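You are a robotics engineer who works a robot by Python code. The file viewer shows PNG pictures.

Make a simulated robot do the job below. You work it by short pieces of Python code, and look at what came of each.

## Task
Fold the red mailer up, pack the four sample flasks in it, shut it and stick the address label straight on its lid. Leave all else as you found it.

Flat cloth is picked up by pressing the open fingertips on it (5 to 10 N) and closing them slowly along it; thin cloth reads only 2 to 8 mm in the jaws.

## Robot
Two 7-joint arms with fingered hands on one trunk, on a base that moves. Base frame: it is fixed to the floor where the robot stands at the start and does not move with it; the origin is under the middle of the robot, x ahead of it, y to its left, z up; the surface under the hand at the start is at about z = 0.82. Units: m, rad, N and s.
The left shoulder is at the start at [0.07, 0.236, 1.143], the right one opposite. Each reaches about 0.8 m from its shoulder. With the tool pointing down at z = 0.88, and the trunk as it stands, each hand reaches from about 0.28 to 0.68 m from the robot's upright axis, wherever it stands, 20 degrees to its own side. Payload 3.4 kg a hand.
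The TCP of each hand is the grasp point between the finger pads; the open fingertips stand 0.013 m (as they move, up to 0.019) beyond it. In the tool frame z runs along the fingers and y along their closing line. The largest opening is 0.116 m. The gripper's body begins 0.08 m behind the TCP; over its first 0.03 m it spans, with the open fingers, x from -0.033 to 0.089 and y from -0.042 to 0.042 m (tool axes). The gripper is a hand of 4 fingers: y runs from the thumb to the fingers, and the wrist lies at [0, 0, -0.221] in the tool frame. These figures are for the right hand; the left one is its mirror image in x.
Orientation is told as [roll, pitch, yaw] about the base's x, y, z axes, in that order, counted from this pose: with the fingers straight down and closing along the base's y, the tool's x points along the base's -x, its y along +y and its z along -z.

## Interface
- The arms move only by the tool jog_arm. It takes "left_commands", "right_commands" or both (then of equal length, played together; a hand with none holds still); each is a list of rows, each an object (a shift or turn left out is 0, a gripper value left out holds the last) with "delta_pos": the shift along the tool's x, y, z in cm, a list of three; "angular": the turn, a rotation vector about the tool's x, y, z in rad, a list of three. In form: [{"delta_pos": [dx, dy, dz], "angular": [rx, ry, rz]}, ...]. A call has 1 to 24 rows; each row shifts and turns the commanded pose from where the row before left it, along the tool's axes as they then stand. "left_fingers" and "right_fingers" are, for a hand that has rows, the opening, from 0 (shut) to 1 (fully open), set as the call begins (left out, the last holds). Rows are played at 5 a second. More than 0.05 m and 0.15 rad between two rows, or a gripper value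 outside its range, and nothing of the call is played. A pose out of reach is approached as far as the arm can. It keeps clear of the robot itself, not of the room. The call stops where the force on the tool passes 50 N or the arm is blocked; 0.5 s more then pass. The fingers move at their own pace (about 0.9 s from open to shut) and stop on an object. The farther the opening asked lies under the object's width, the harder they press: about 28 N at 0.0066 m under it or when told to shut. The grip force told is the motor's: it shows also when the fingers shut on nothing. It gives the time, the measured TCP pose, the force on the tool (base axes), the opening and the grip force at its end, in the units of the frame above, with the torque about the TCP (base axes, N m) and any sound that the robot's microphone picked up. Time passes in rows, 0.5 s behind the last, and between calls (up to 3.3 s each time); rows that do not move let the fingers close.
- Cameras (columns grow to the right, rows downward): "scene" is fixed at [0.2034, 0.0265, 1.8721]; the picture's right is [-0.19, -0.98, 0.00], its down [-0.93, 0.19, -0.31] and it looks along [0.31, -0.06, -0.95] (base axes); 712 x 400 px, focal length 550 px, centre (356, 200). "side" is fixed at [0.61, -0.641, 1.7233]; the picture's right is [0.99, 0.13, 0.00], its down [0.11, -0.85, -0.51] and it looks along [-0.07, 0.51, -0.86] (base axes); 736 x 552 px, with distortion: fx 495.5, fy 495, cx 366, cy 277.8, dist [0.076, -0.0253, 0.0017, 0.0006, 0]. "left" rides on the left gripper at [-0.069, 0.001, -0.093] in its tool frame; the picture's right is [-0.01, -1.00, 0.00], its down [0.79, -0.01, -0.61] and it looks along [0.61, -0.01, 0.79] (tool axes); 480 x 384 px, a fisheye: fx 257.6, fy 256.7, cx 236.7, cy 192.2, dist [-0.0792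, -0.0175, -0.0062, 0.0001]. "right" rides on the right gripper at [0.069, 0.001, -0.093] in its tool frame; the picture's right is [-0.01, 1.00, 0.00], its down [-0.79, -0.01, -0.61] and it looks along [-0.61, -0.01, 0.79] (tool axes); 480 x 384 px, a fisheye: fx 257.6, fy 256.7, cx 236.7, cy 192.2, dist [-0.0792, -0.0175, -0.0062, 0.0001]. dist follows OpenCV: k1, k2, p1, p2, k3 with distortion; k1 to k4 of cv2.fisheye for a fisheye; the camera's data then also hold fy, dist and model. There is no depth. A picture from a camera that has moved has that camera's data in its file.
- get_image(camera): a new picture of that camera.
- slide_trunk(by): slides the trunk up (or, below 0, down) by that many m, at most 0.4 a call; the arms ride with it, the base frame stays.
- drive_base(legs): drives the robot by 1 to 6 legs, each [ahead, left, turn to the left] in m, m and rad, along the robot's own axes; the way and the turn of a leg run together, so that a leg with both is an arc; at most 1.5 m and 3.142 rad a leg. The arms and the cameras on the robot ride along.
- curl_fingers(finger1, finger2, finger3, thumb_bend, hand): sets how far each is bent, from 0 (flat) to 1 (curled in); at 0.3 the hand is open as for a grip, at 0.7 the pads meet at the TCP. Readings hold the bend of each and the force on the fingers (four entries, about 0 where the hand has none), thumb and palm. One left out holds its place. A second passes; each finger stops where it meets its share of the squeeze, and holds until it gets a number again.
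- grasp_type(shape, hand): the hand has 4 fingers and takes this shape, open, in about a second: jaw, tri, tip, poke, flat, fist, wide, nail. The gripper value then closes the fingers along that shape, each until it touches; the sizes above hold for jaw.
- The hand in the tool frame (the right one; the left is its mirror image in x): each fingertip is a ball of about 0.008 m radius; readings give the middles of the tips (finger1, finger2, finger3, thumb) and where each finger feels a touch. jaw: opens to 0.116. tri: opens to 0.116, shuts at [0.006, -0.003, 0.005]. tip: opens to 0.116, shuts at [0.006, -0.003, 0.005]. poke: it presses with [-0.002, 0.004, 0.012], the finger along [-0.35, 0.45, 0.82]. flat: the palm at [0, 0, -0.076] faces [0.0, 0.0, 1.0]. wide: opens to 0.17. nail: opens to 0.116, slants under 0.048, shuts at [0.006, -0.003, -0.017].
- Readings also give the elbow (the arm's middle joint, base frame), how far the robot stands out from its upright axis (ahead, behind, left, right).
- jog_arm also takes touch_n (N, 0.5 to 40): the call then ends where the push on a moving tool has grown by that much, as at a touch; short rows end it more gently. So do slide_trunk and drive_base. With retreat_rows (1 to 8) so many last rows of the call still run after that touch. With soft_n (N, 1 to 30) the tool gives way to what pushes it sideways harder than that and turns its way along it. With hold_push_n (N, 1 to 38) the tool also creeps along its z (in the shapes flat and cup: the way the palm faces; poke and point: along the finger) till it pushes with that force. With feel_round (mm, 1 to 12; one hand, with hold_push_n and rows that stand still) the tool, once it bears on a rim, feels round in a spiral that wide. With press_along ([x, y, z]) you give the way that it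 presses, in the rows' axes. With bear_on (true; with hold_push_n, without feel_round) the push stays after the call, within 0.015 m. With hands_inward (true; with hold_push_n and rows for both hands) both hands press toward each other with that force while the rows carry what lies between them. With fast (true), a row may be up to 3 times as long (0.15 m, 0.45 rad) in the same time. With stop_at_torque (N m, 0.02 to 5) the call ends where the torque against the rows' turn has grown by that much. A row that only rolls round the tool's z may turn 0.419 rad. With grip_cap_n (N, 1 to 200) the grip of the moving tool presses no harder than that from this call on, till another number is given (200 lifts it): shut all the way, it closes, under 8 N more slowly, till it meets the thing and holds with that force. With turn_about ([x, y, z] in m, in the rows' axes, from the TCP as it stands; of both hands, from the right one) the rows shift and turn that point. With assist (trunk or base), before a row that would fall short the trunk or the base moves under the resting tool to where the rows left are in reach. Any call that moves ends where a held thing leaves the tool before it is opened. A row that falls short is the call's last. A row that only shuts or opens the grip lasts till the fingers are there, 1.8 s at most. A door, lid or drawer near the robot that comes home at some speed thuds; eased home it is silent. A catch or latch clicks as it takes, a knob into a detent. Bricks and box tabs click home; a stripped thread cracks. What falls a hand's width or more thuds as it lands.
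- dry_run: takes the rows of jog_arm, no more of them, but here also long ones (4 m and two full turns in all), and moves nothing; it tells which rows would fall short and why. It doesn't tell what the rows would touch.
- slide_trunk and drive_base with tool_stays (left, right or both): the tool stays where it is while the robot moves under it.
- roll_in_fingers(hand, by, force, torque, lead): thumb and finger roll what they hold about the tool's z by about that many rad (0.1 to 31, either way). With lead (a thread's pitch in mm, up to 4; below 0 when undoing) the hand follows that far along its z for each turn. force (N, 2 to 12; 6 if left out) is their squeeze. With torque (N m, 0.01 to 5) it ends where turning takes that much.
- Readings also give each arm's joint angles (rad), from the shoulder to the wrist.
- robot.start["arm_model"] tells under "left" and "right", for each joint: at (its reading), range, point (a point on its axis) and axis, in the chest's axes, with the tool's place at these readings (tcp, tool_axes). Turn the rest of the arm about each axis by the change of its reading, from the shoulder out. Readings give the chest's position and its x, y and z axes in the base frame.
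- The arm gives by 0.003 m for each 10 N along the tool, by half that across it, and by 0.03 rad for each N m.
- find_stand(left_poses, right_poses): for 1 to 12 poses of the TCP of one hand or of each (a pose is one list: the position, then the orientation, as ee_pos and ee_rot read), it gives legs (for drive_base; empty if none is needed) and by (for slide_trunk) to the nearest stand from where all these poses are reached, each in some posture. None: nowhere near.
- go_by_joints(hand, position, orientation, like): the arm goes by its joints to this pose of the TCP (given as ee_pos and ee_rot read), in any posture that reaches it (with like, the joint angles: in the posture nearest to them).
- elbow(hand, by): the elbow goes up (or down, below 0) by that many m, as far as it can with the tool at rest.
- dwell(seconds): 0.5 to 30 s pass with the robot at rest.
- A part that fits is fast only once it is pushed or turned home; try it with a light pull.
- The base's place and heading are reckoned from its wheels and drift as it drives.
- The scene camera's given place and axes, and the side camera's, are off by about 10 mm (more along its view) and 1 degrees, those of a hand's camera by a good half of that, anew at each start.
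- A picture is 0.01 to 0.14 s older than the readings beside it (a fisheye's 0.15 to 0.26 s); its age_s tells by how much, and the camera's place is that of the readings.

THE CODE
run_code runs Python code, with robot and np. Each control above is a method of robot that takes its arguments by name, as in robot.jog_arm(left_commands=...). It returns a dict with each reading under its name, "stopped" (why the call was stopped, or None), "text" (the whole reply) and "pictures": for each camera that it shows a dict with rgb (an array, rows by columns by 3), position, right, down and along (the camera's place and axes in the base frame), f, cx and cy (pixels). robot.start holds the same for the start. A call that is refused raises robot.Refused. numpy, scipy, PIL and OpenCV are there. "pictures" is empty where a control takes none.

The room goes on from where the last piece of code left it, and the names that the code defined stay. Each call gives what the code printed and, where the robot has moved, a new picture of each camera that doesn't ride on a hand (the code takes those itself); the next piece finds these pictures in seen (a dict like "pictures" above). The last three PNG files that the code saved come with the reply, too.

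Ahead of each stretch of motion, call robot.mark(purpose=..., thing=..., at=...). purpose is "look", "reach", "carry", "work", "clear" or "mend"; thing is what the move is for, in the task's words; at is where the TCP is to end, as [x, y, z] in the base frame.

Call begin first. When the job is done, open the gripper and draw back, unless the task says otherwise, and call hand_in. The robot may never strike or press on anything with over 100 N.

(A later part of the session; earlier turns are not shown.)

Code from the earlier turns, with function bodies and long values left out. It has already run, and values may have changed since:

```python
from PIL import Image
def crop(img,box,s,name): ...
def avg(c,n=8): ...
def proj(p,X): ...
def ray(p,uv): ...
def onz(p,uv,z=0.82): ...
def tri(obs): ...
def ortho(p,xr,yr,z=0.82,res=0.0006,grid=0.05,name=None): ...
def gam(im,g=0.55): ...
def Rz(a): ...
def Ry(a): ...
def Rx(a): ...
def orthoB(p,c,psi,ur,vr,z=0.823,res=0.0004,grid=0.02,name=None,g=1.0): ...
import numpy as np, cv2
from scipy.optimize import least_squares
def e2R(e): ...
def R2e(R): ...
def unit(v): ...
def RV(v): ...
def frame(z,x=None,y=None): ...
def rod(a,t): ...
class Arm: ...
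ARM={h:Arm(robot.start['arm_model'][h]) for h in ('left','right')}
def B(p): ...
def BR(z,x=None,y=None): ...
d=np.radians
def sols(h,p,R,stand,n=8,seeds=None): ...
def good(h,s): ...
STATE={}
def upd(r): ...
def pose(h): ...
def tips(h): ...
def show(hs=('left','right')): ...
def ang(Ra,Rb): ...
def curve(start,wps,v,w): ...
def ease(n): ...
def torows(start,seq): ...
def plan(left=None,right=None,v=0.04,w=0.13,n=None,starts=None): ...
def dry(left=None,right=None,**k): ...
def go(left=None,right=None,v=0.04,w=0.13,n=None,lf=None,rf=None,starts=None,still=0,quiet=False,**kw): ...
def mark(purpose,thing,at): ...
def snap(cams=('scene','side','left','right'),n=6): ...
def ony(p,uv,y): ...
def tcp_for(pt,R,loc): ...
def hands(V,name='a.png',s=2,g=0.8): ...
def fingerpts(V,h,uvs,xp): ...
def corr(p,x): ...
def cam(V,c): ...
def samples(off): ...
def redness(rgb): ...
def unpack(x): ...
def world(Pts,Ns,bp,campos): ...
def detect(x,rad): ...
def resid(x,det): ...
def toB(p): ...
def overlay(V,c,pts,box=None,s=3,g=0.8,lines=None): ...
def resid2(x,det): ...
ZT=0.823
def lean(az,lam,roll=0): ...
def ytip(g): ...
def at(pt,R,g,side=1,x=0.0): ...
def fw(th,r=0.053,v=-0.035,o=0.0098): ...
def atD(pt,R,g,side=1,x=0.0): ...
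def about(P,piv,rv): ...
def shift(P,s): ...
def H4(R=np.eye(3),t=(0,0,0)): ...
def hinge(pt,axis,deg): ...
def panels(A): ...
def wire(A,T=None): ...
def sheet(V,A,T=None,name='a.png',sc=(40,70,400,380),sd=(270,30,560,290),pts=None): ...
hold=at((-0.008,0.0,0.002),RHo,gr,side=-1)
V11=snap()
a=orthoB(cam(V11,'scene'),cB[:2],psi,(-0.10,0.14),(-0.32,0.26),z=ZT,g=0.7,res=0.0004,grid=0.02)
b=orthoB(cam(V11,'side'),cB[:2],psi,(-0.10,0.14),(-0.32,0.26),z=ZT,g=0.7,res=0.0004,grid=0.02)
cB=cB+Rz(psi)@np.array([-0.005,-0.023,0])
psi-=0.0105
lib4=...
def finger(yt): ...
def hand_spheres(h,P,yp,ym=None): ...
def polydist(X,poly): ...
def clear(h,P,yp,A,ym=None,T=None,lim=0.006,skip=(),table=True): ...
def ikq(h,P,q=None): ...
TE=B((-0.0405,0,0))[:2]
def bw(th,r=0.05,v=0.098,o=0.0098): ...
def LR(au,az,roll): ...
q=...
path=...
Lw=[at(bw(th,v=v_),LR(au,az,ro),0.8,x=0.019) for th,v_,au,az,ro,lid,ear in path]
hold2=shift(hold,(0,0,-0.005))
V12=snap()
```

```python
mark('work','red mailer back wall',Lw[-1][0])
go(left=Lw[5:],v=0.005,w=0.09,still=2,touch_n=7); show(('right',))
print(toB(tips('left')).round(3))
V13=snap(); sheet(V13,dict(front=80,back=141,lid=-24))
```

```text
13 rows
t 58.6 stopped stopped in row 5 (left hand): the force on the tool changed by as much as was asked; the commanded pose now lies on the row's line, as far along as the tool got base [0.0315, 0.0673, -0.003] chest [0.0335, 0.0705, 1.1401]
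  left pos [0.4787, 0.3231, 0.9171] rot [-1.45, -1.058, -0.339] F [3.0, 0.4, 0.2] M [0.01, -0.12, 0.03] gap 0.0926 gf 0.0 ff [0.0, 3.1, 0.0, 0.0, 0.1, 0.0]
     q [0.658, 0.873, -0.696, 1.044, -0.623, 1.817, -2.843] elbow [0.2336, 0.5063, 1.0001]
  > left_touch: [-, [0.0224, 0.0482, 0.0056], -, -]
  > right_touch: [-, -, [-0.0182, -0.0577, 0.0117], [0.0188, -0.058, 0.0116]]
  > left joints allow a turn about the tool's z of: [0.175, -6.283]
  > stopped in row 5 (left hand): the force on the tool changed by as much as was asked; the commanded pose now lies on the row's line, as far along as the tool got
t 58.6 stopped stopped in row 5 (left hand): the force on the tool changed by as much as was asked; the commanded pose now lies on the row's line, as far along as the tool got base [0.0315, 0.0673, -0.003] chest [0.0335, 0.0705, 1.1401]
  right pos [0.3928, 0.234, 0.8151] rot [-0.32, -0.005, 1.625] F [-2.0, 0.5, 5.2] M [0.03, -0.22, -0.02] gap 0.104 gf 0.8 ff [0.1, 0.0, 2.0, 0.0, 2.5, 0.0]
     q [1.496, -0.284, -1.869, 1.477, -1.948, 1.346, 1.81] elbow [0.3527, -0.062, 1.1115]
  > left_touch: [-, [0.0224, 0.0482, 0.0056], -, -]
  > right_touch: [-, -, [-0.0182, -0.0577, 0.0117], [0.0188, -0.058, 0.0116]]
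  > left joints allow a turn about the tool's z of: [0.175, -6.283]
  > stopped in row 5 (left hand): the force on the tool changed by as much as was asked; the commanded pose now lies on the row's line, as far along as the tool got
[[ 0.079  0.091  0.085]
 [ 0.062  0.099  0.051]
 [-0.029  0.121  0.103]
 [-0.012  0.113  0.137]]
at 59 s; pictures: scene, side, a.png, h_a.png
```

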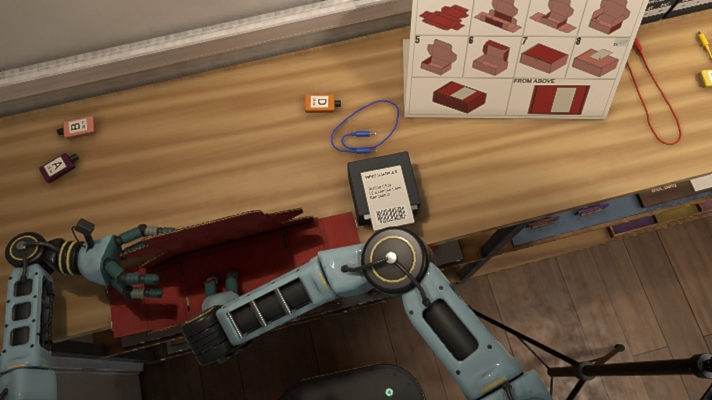

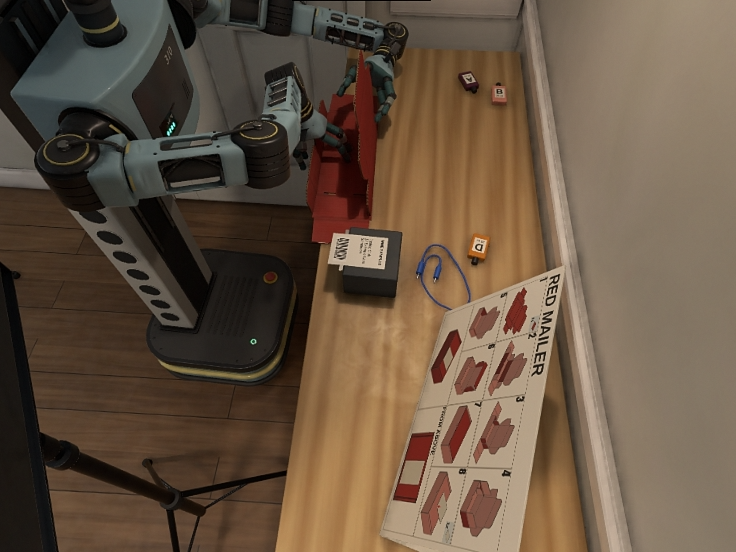

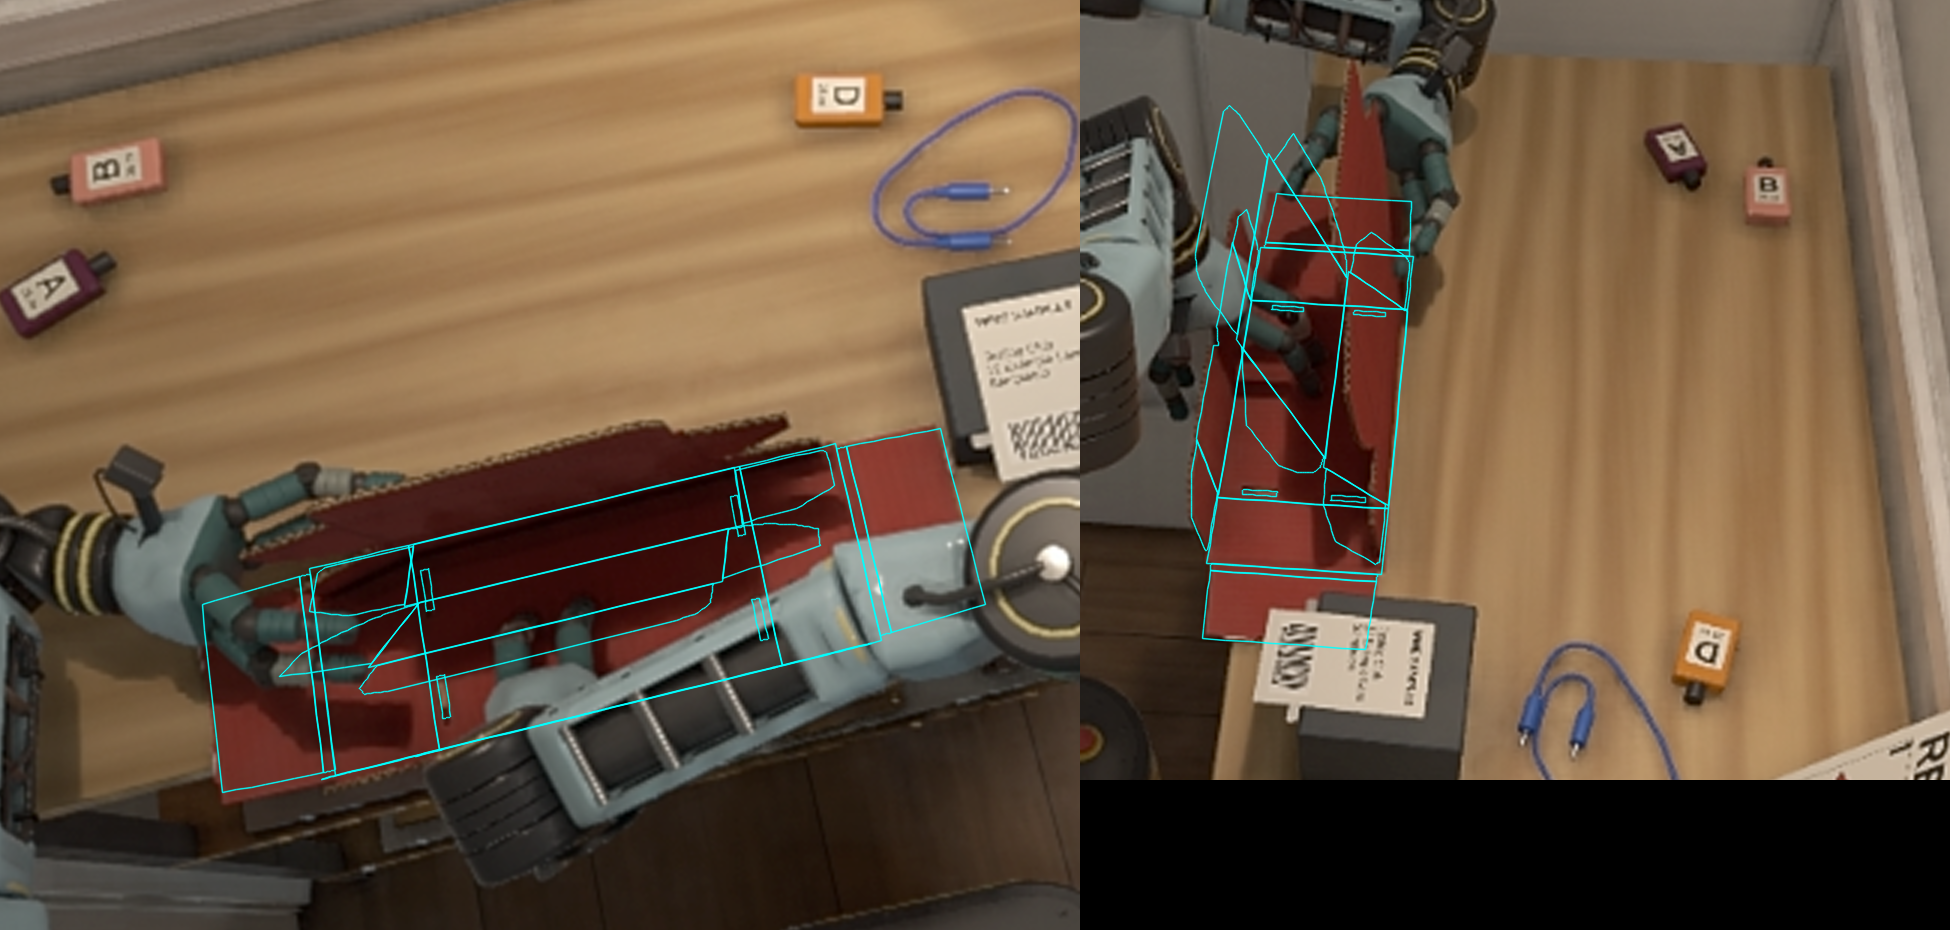

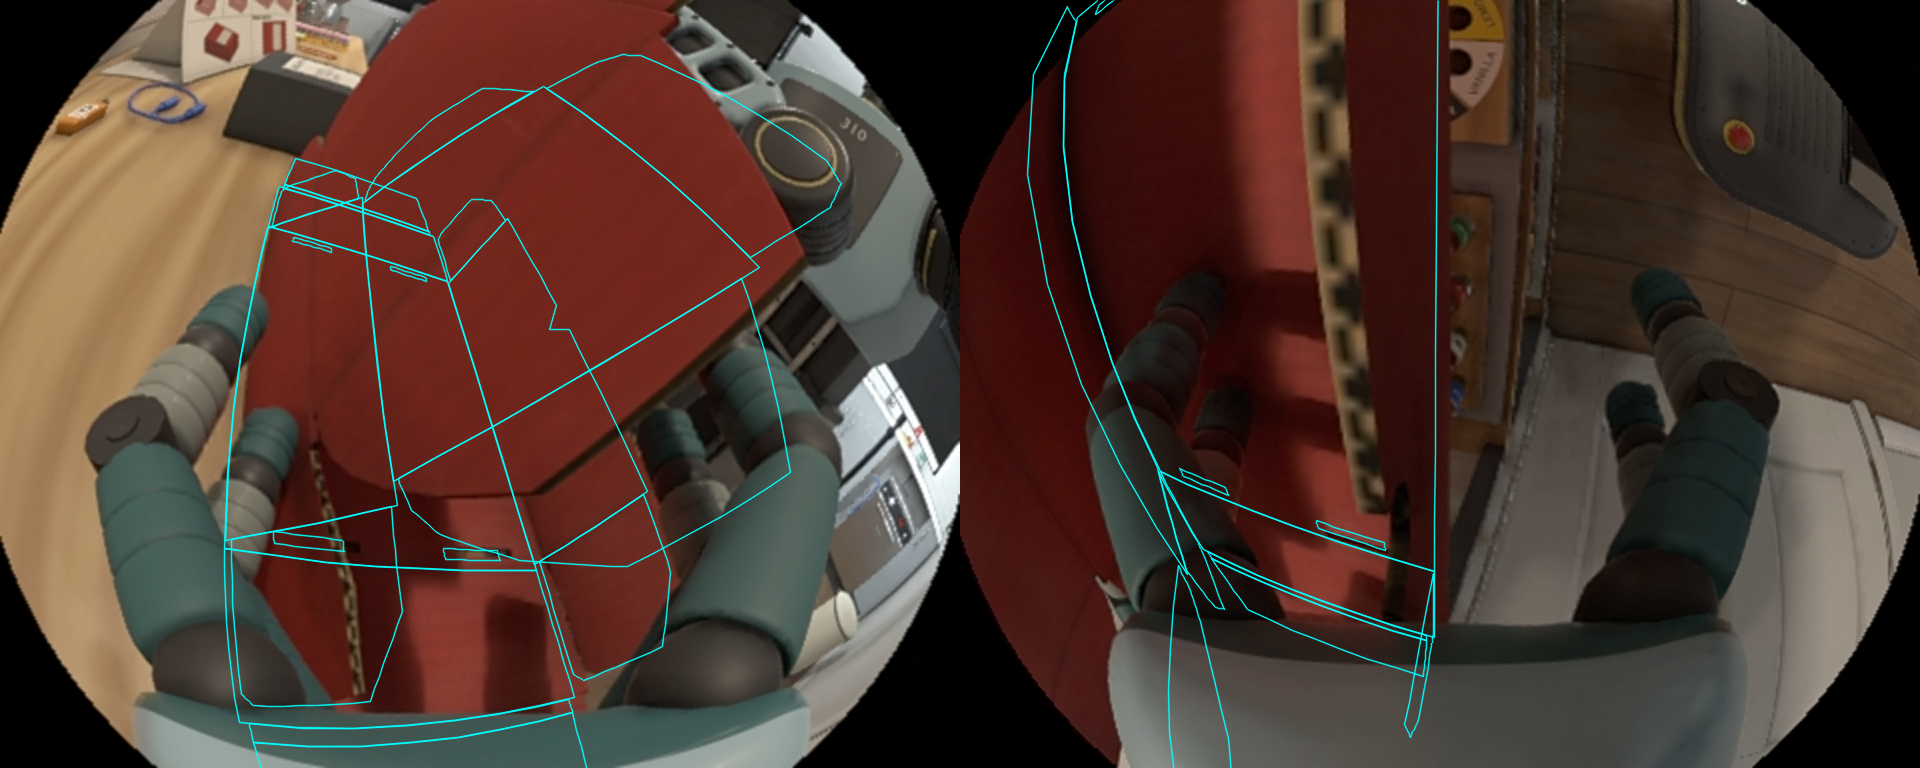

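```python
def fitpts(V,obs,A,free,x0=(0,0,0),prior=0.02):
    # obs: (cam, panel, local (u,v) mm, pixel)
    def f(x):
        T=H4(Rz(psi+x[2]),B((x[0],x[1],0))); AA={**A,**dict(zip(free,x[3:]))}; Pn=panels(AA); r=[]
        for c,n,loc,uv in obs:
            X=(T@Pn[n][0]@np.array([loc[0]/1000,loc[1]/1000,-0.0015 if n!='floor' else 0,1]))[:3]
            r+=list(proj(cam(V,c),X)[0]-np.array(uv))
        return np.r_[r,(x[:2]-x0[:2])/prior,(x[2]-x0[2])/(prior*8)]
    s=least_squares(f,np.r_[x0,[A.get(k,0) for k in free]],x_scale=np.r_[.001,.001,.01,np.ones(len(free))])
    print('pose',s.x[:3].round(4),dict(zip(free,s.x[3:].round(1))),'res',s.fun[:-3].round(1)); return s.x
V13=snap(n=12)
Image.fromarray(overlay(V13,'left',None,(60,130,360,370),5,g=0.55)).save('a.png')
Image.fromarray(overlay(V13,'side',None,(290,50,410,250),6,g=0.55)).save('b.png')
Image.fromarray(overlay(V13,'scene',None,(90,190,370,350),5,g=0.55)).save('c.png')
```

```text
at 59 s; pictures: a.png, b.png, c.png
```

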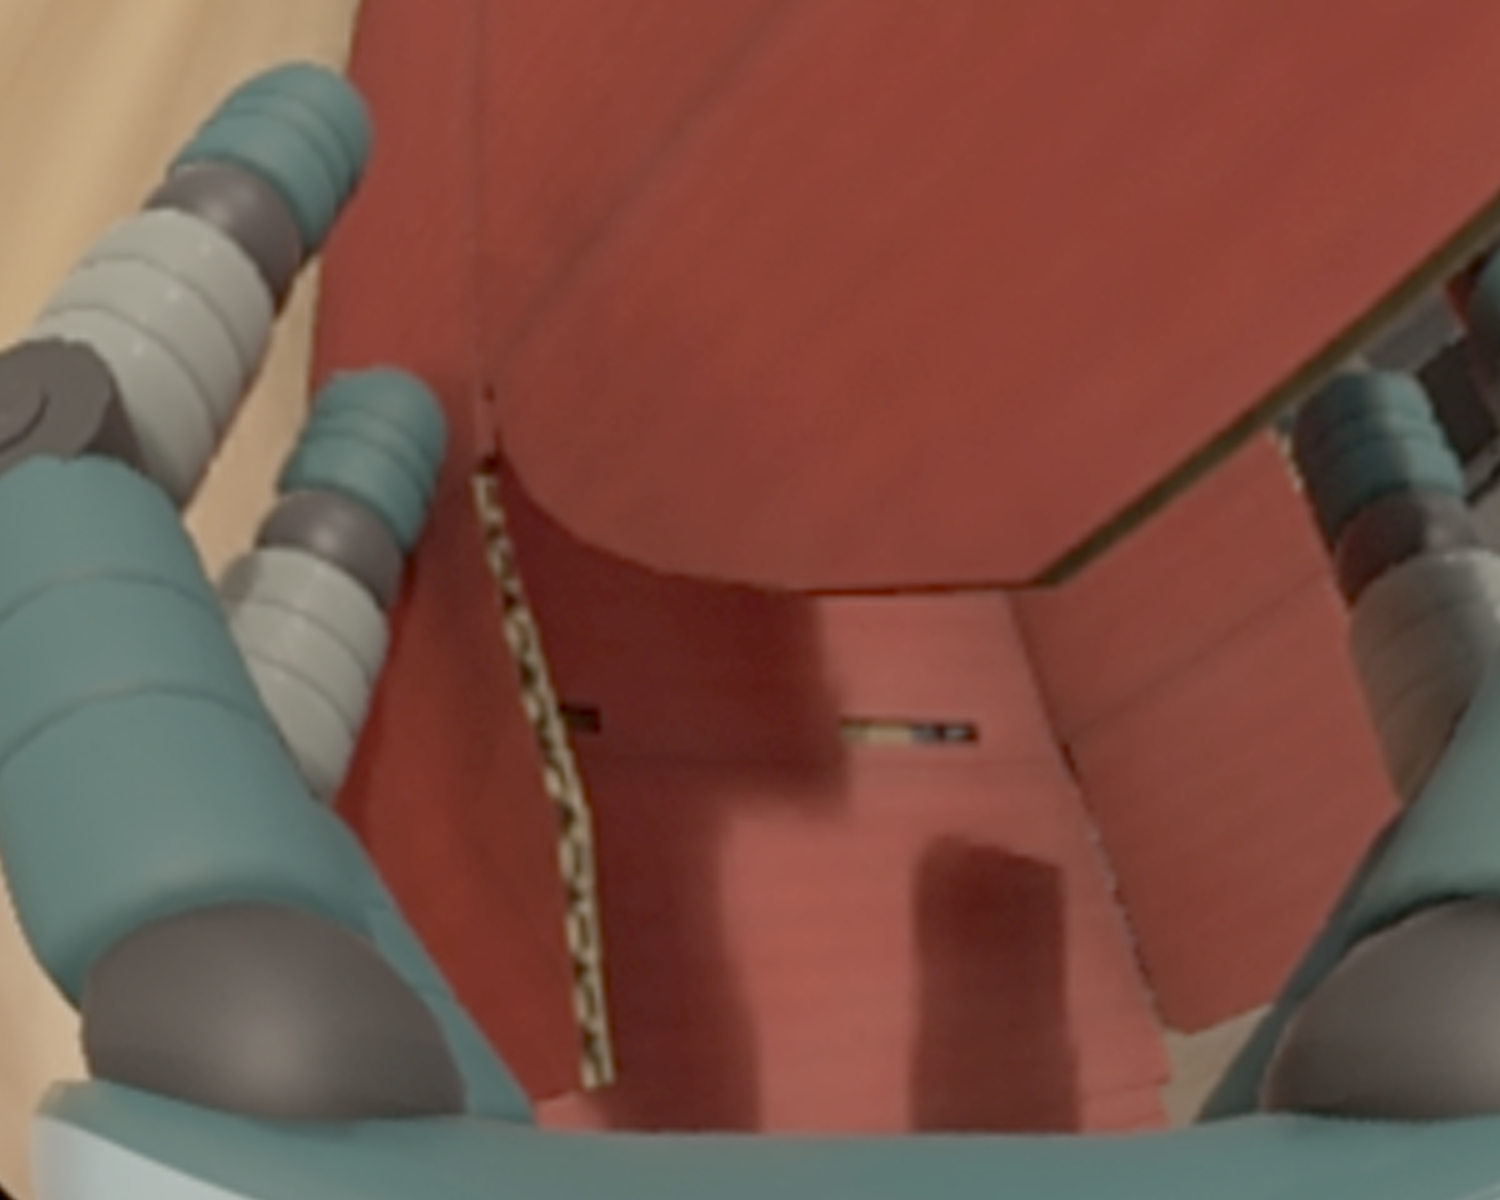

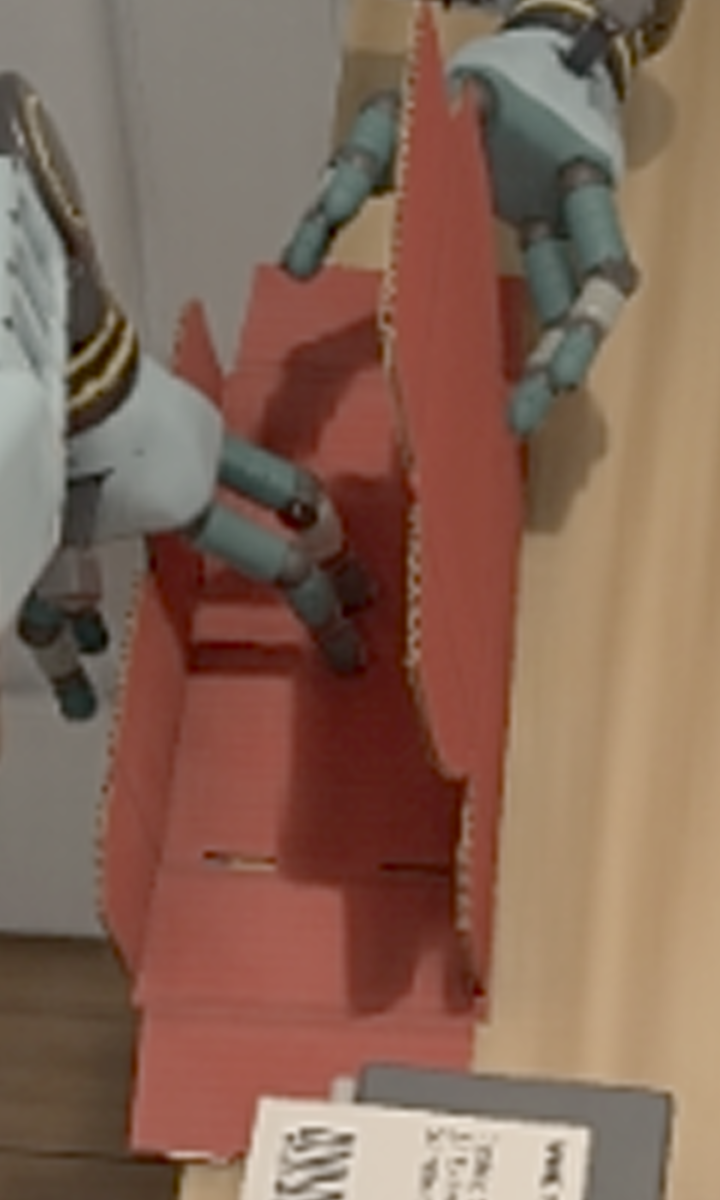

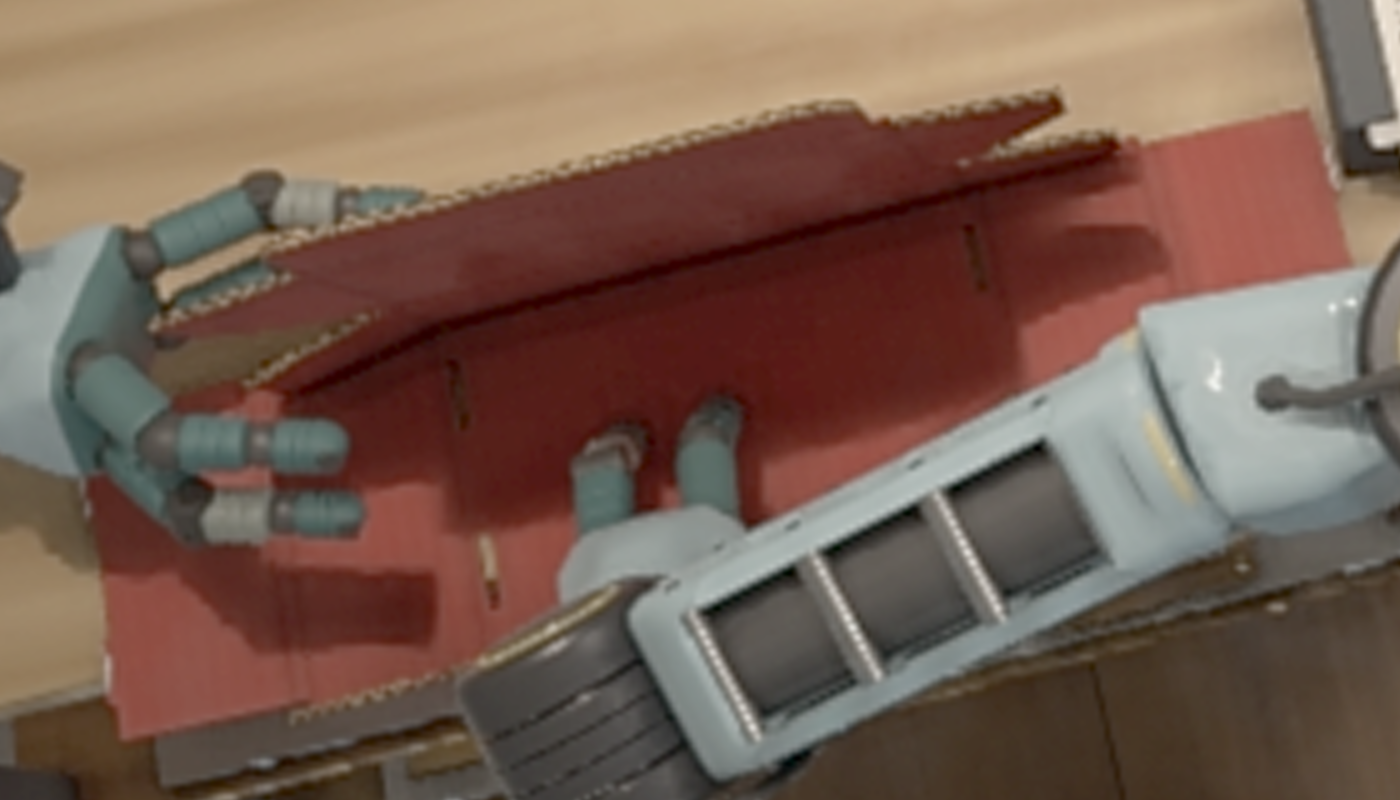

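```python
def px(p,box,s): return (box[0]+(p[0]+.5)/s-.5,box[1]+(p[1]+.5)/s-.5)
bl=(60,130); bs=(90,190)
obs=[('left','eBL',(129,106),px((485,478),bl,5)),('left','eBL',(127,141),px((575,795),bl,5)),('left','eBL',(113,167),px((597,1083),bl,5)),
('left','floor',(-48.5,101.5),px((975,733),bl,5)),('left','floor',(21.5,101.5),px((600,719),bl,5)),('left','dustL',(234,152.5),px((1050,582),bl,5)),
('scene','t2R',(60.5,-243),px((1308,110),bs,5)),('scene','t2L',(-60.5,243),px((120,737),bs,5)),('scene','floor',(35,-101.5),px((975,258),bs,5)),('scene','floor',(35,101.5),px((457,395),bs,5)),('scene','floor',(-35,101.5),px((489,570),bs,5))]
xx=fitpts(V13,obs,dict(front=80,back=103,eBL=15),['back','eBL','lid'])
```

```text
pose [ 0.0075 -0.0049  0.0058] {'back': np.float64(164.0), 'eBL': np.float64(41.0), 'lid': np.float64(-86.4)} res [ 31.3  37.4  13.1  18.4  -6.5 -10.2 -13.1  -5.2 -17.3  -8.6  -0.3 -12.
   2.6  -4.1   2.3  -7.4   2.1  -4.7   2.5  -6.8   1.7  -6.4]
at 59 s; pictures: none, as the robot has not moved
```

```python
Pn=panels(dict(front=80,back=103,eBL=15)); T=H4(Rz(psi),cB)
for c,n,loc,uv in obs:
    X=(T@Pn[n][0]@np.array([loc[0]/1000,loc[1]/1000,-0.0015,1]))[:3]; print(c,n,loc,toB(X).round(3),proj(cam(V13,c),X)[0].round(1),np.round(uv,1))
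```

```text
left eBL (129, 106) [0.053 0.106 0.059] [150.4 224. ] [156.6 225.2]
left eBL (127, 141) [0.045 0.14  0.055] [168.4 289.1] [174.6 288.6]
left eBL (113, 167) [0.041 0.165 0.04 ] [173.1 343.5] [179.  346.2]
left floor (-48.5, 101.5) [-0.049  0.102 -0.001] [248.6 277.1] [254.6 276.2]
left floor (21.5, 101.5) [ 0.022  0.102 -0.001] [171.  272.2] [179.6 273.4]
left dustL (234, 152.5) [0.029 0.153 0.161] [395.8 137.5] [269.6 246. ]
scene t2R (60.5, -243) [ 0.061 -0.243 -0.001] [352.7 212.2] [351.2 211.6]
scene t2L (-60.5, 243) [-0.061  0.243 -0.001] [113.4 333.6] [113.6 337. ]
scene floor (35, -101.5) [ 0.035 -0.102 -0.001] [285.3 241.2] [284.6 241.2]
scene floor (35, 101.5) [ 0.035  0.102 -0.001] [181.9 266. ] [181.  268.6]
scene floor (-35, 101.5) [-0.035  0.102 -0.001] [187.2 301.6] [187.4 303.6]
at 59 s; pictures: none, as the robot has not moved
```

```python
obs[5]=('left','dustL',(190,152.5),obs[5][3])
xx=fitpts(V13,obs,dict(front=80,back=103,eBL=15),['back','eBL','lid'])
```

```text
pose [-0.0037  0.0003  0.0168] {'back': np.float64(100.6), 'eBL': np.float64(12.9), 'lid': np.float64(0.0)} res [-0.7  1.1 -0.4  2.7  0.4 -0.3 -0.2 -0.2 -1.2 -0.5  0.4 -1.6  0.7  0.6
  0.6  0.7  0.3  0.8  0.6  0.   0.2  0.6]
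at 59 s; pictures: none, as the robot has not moved
```

```python
cB=B((xx[0],xx[1],0)); psi+=xx[2]
tr=toB(tips('right')); print(tr.round(4))
far=tr[2:].mean(0)
hold=at((far[0],far[1],-0.004),lean(-1,13),0.9,side=-1)
mark('work','red mailer',hold[0])
go(right=[hold],n=3,still=1)
def LB(th,ro,au=16,az=4,r=0.05): return at(bw(th,r=r,v=0.099),LR(au,az,ro),0.8,x=0.019)
Lc=LB(114,60)
mark('work','red mailer back wall',Lc[0])
go(left=[Lc],v=0.004,still=3); show(('right',))
print(toB(tips('left')).round(3))
V14=snap(); sheet(V14,dict(front=80,back=112,eBL=10))
```

```text
[[-0.1143  0.0074 -0.0307]
 [-0.113   0.0453 -0.0307]
 [-0.0008  0.0448  0.0064]
 [-0.0007  0.007   0.0057]]
4 rows
t 59.9 stopped None base [0.0315, 0.0673, -0.003] chest [0.0306, 0.0714, 1.1393]
  right pos [0.3913, 0.2345, 0.8157] rot [-0.249, -0.001, 1.612] F [-6.1, -2.3, 19.0] M [0.06, -1.22, -0.1] gap 0.1041 gf 0.7 ff [0.0, 0.0, 9.2, 0.1, 10.1, 0.1]
     q [1.477, -0.284, -1.84, 1.422, -1.883, 1.353, 1.744] elbow [0.3519, -0.0618, 1.1079]
  > left_touch: [-, [0.0223, 0.0504, 0.0068], -, -]
  > right_touch: [-, -, [-0.0189, -0.0607, 0.0088], [0.0183, -0.0609, 0.0084]]
  > right joints allow a turn about the tool's z of: [1.571, -4.712]
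7 rows
t 61.3 stopped None base [0.0316, 0.0673, -0.003] chest [0.0304, 0.0703, 1.1395]
  left pos [0.469, 0.322, 0.9151] rot [-1.431, -1.076, -0.339] F [7.1, -2.2, 6.0] M [-0.17, -0.51, 0.03] gap 0.0936 gf 0.1 ff [0.1, 8.5, 0.1, 0.0, 0.1, 0.0]
     q [0.595, 0.918, -0.675, 1.119, -0.604, 1.773, -2.866] elbow [0.218, 0.5123, 1.001]
  > left_mean force: [6.94, -1.36, 6.45]
  > left_touch: [-, [0.0214, 0.0508, 0.0062], -, -]
  > right_mean force: [-6.13, -1.42, 20.34]
  > right_touch: [-, -, [-0.0184, -0.0604, 0.0086], [0.0188, -0.0604, 0.0082]]
  > left joints allow a turn about the tool's z of: [0.175, -6.109]
t 61.3 stopped None base [0.0316, 0.0673, -0.003] chest [0.0304, 0.0703, 1.1395]
  right pos [0.3914, 0.2344, 0.8162] rot [-0.256, -0.003, 1.613] F [-7.3, -2.1, 20.3] M [0.06, -1.28, -0.05] gap 0.104 gf 0.4 ff [0.0, 0.0, 10.3, 0.1, 10.0, 0.0]
     q [1.478, -0.286, -1.84, 1.424, -1.887, 1.351, 1.747] elbow [0.3525, -0.0634, 1.1107]
  > left_mean force: [6.94, -1.36, 6.45]
  > left_touch: [-, [0.0214, 0.0508, 0.0062], -, -]
  > right_mean force: [-6.13, -1.42, 20.34]
  > right_touch: [-, -, [-0.0184, -0.0604, 0.0086], [0.0188, -0.0604, 0.0082]]
  > left joints allow a turn about the tool's z of: [0.175, -6.109]
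[[ 0.075  0.09   0.084]
 [ 0.06   0.096  0.049]
 [-0.034  0.12   0.1  ]
 [-0.017  0.112  0.134]]
at 61 s; pictures: scene, side, a.png, h_a.png
```

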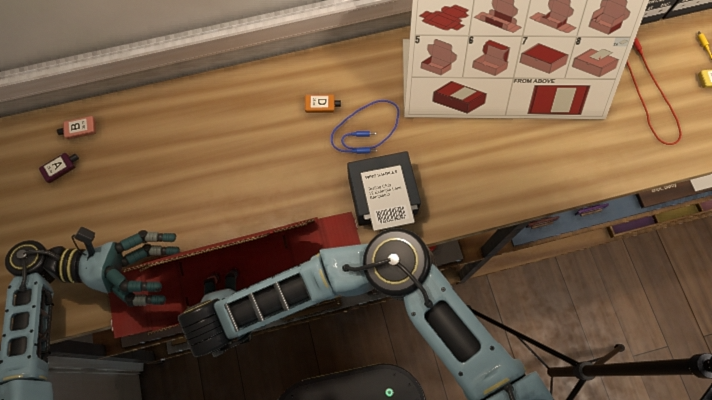

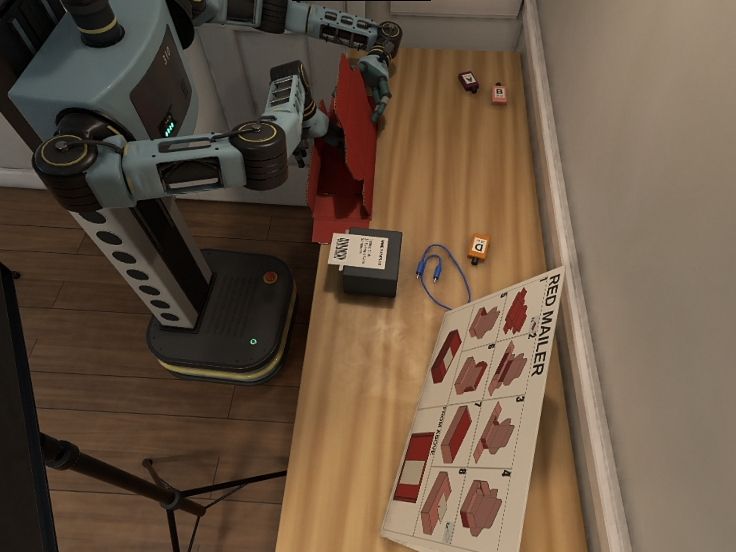

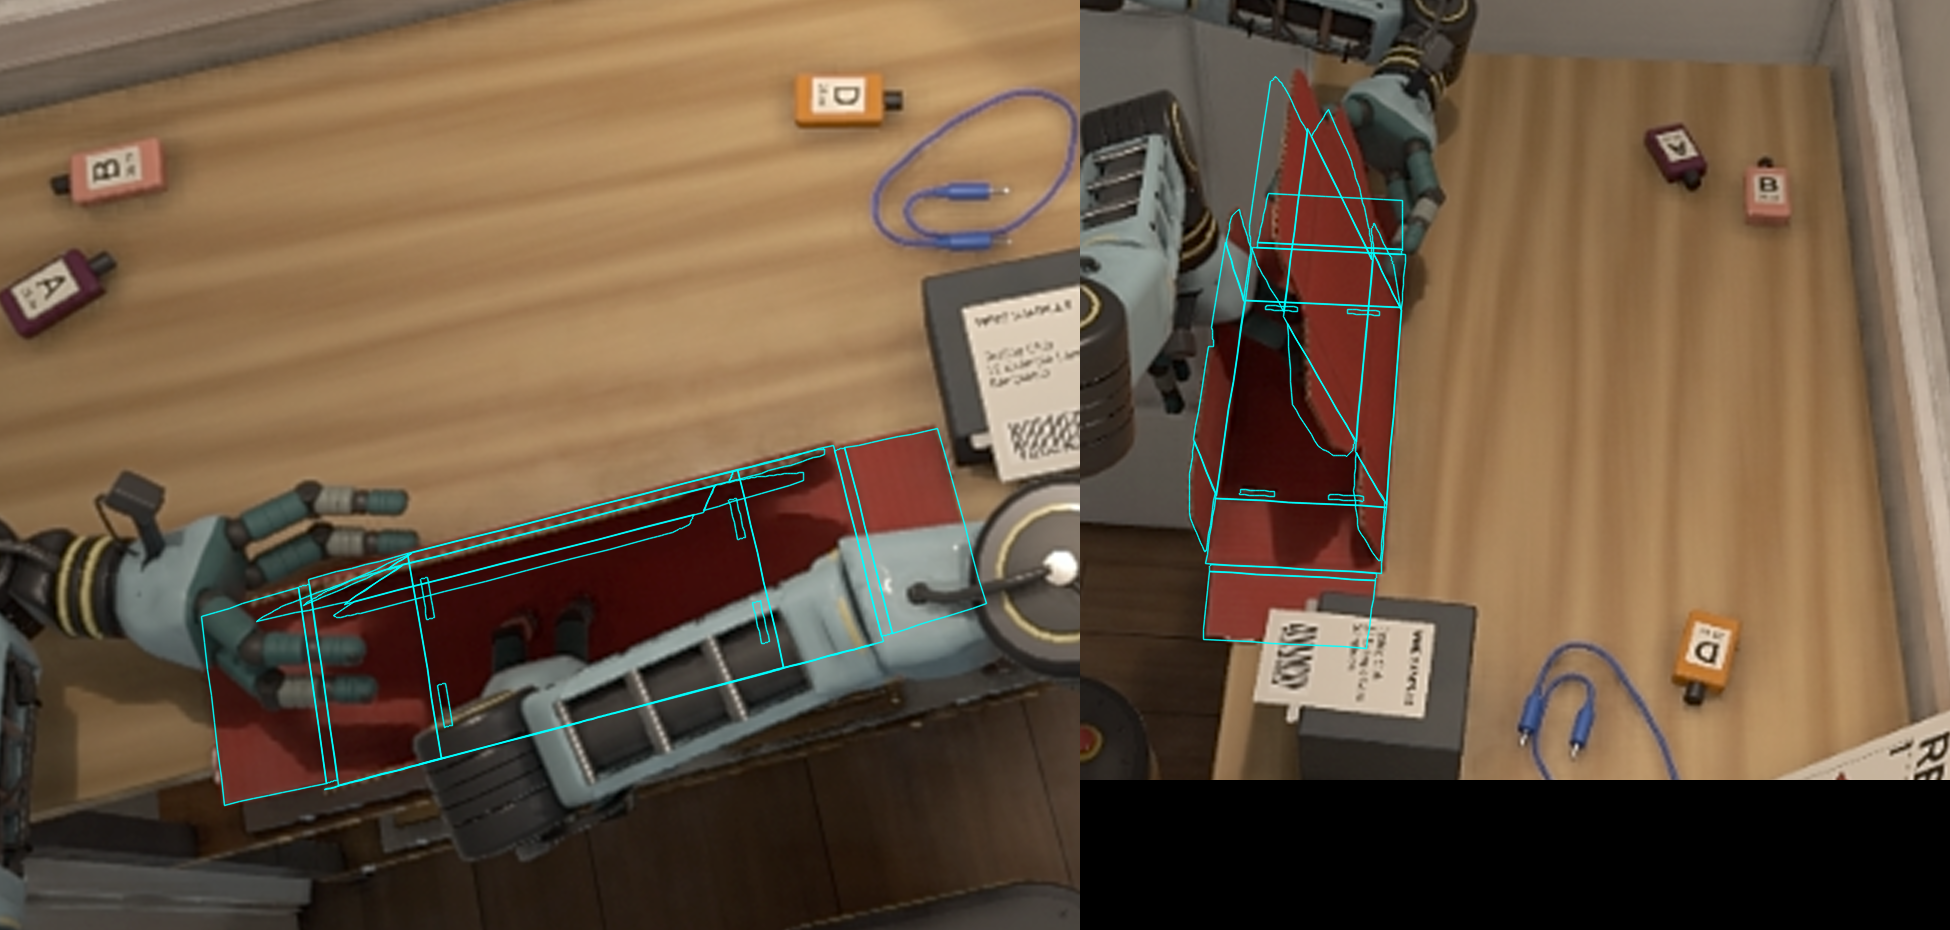

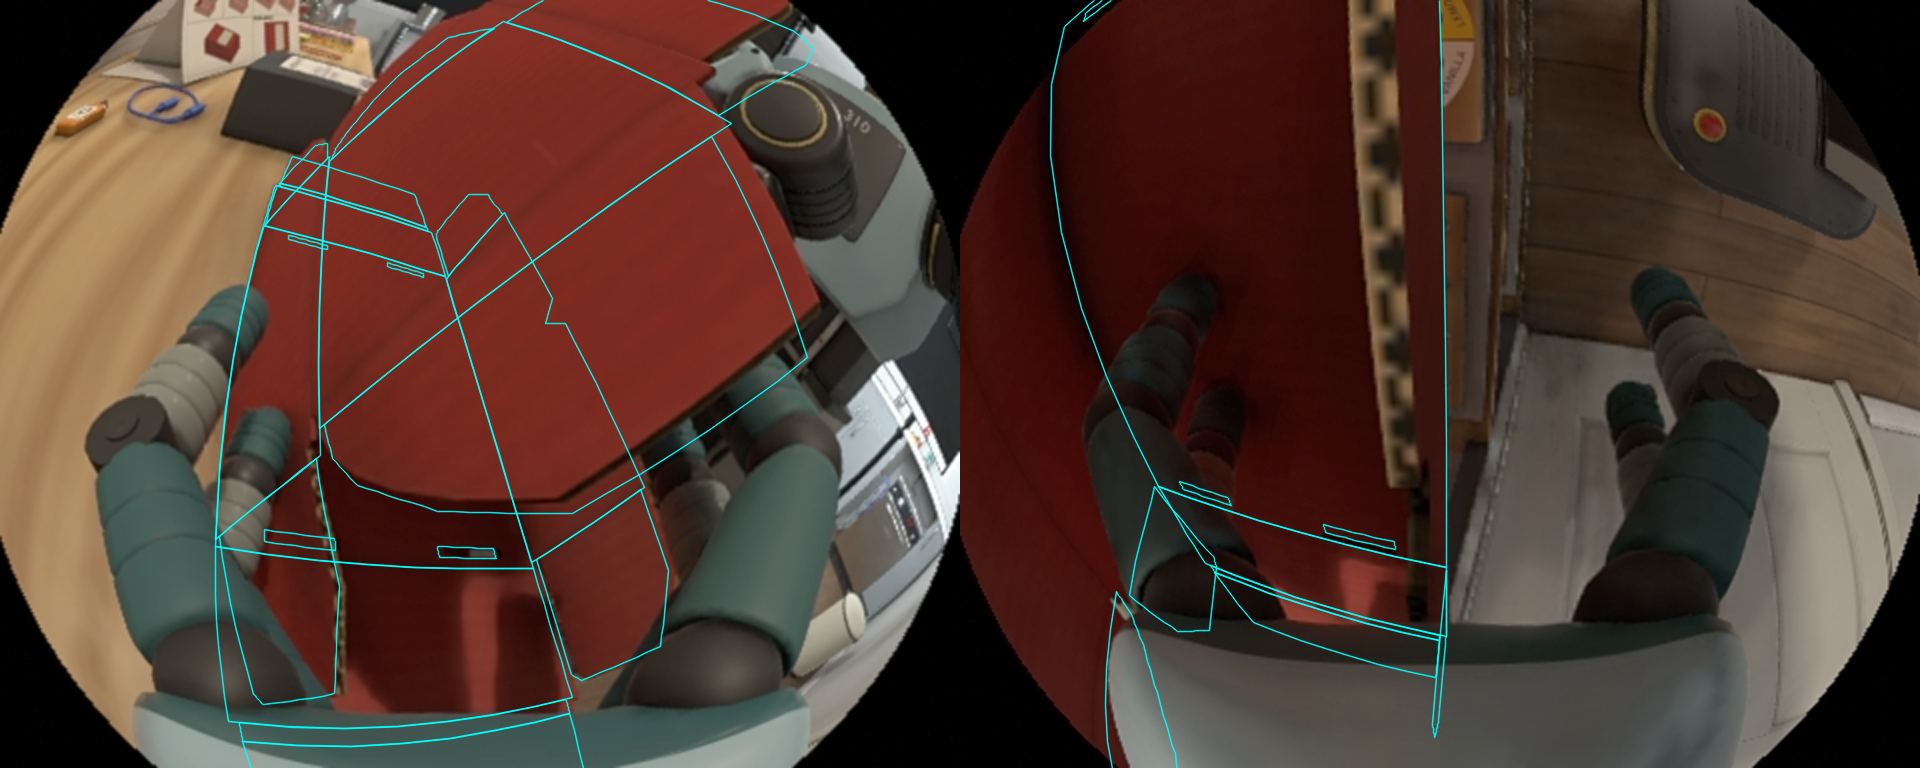

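```python
Ln=LB(128,63,r=0.053)
mark('work','red mailer back wall',Ln[0])
go(left=[Ln],v=0.004,still=3,starts={'left':Lc}); show(('right',)); Lc=Ln
print(toB(tips('left')).round(3))
V15=snap(); sheet(V15,dict(front=80,back=122,eBL=8))
```

```text
8 rows
t 63.3 stopped None base [0.0315, 0.0674, -0.003] chest [0.0303, 0.0713, 1.1404]
  left pos [0.4513, 0.3242, 0.9098] rot [-1.424, -1.115, -0.346] F [5.4, 0.2, 0.3] M [-0.05, -0.3, 0.02] gap 0.0936 gf 0.0 ff [0.1, 5.0, 0.0, 0.0, 0.6, 0.0]
     q [0.515, 0.967, -0.649, 1.203, -0.581, 1.74, -2.922] elbow [0.2027, 0.5209, 1.0053]
  > left_mean force: [5.19, -0.53, 0.31]
  > left_touch: [-, [0.0229, 0.0525, 0.0063], -, [-0.0259, -0.0509, -0.0367]]
  > right_mean force: [-5.87, -1.77, 18.74]
  > right_touch: [-, -, [-0.0184, -0.0609, 0.009], [0.0189, -0.0616, 0.0093]]
  > left joints allow a turn about the tool's z of: [0.175, -6.283]
t 63.3 stopped None base [0.0315, 0.0674, -0.003] chest [0.0303, 0.0713, 1.1404]
  right pos [0.3915, 0.2347, 0.8157] rot [-0.252, -0.002, 1.612] F [-6.1, -1.7, 18.7] M [0.04, -1.2, -0.08] gap 0.104 gf 0.2 ff [0.0, 0.1, 8.3, 0.0, 10.4, 0.1]
     q [1.477, -0.286, -1.84, 1.422, -1.883, 1.353, 1.745] elbow [0.3533, -0.0624, 1.1063]
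  > left_mean force: [5.19, -0.53, 0.31]
  > left_touch: [-, [0.0229, 0.0525, 0.0063], -, [-0.0259, -0.0509, -0.0367]]
  > right_mean force: [-5.87, -1.77, 18.74]
  > right_touch: [-, -, [-0.0184, -0.0609, 0.009], [0.0189, -0.0616, 0.0093]]
  > left joints allow a turn about the tool's z of: [0.175, -6.283]
[[ 0.058  0.093  0.081]
 [ 0.044  0.099  0.045]
 [-0.051  0.123  0.093]
 [-0.036  0.116  0.127]]
at 63 s; pictures: scene, side, a.png, h_a.png
```

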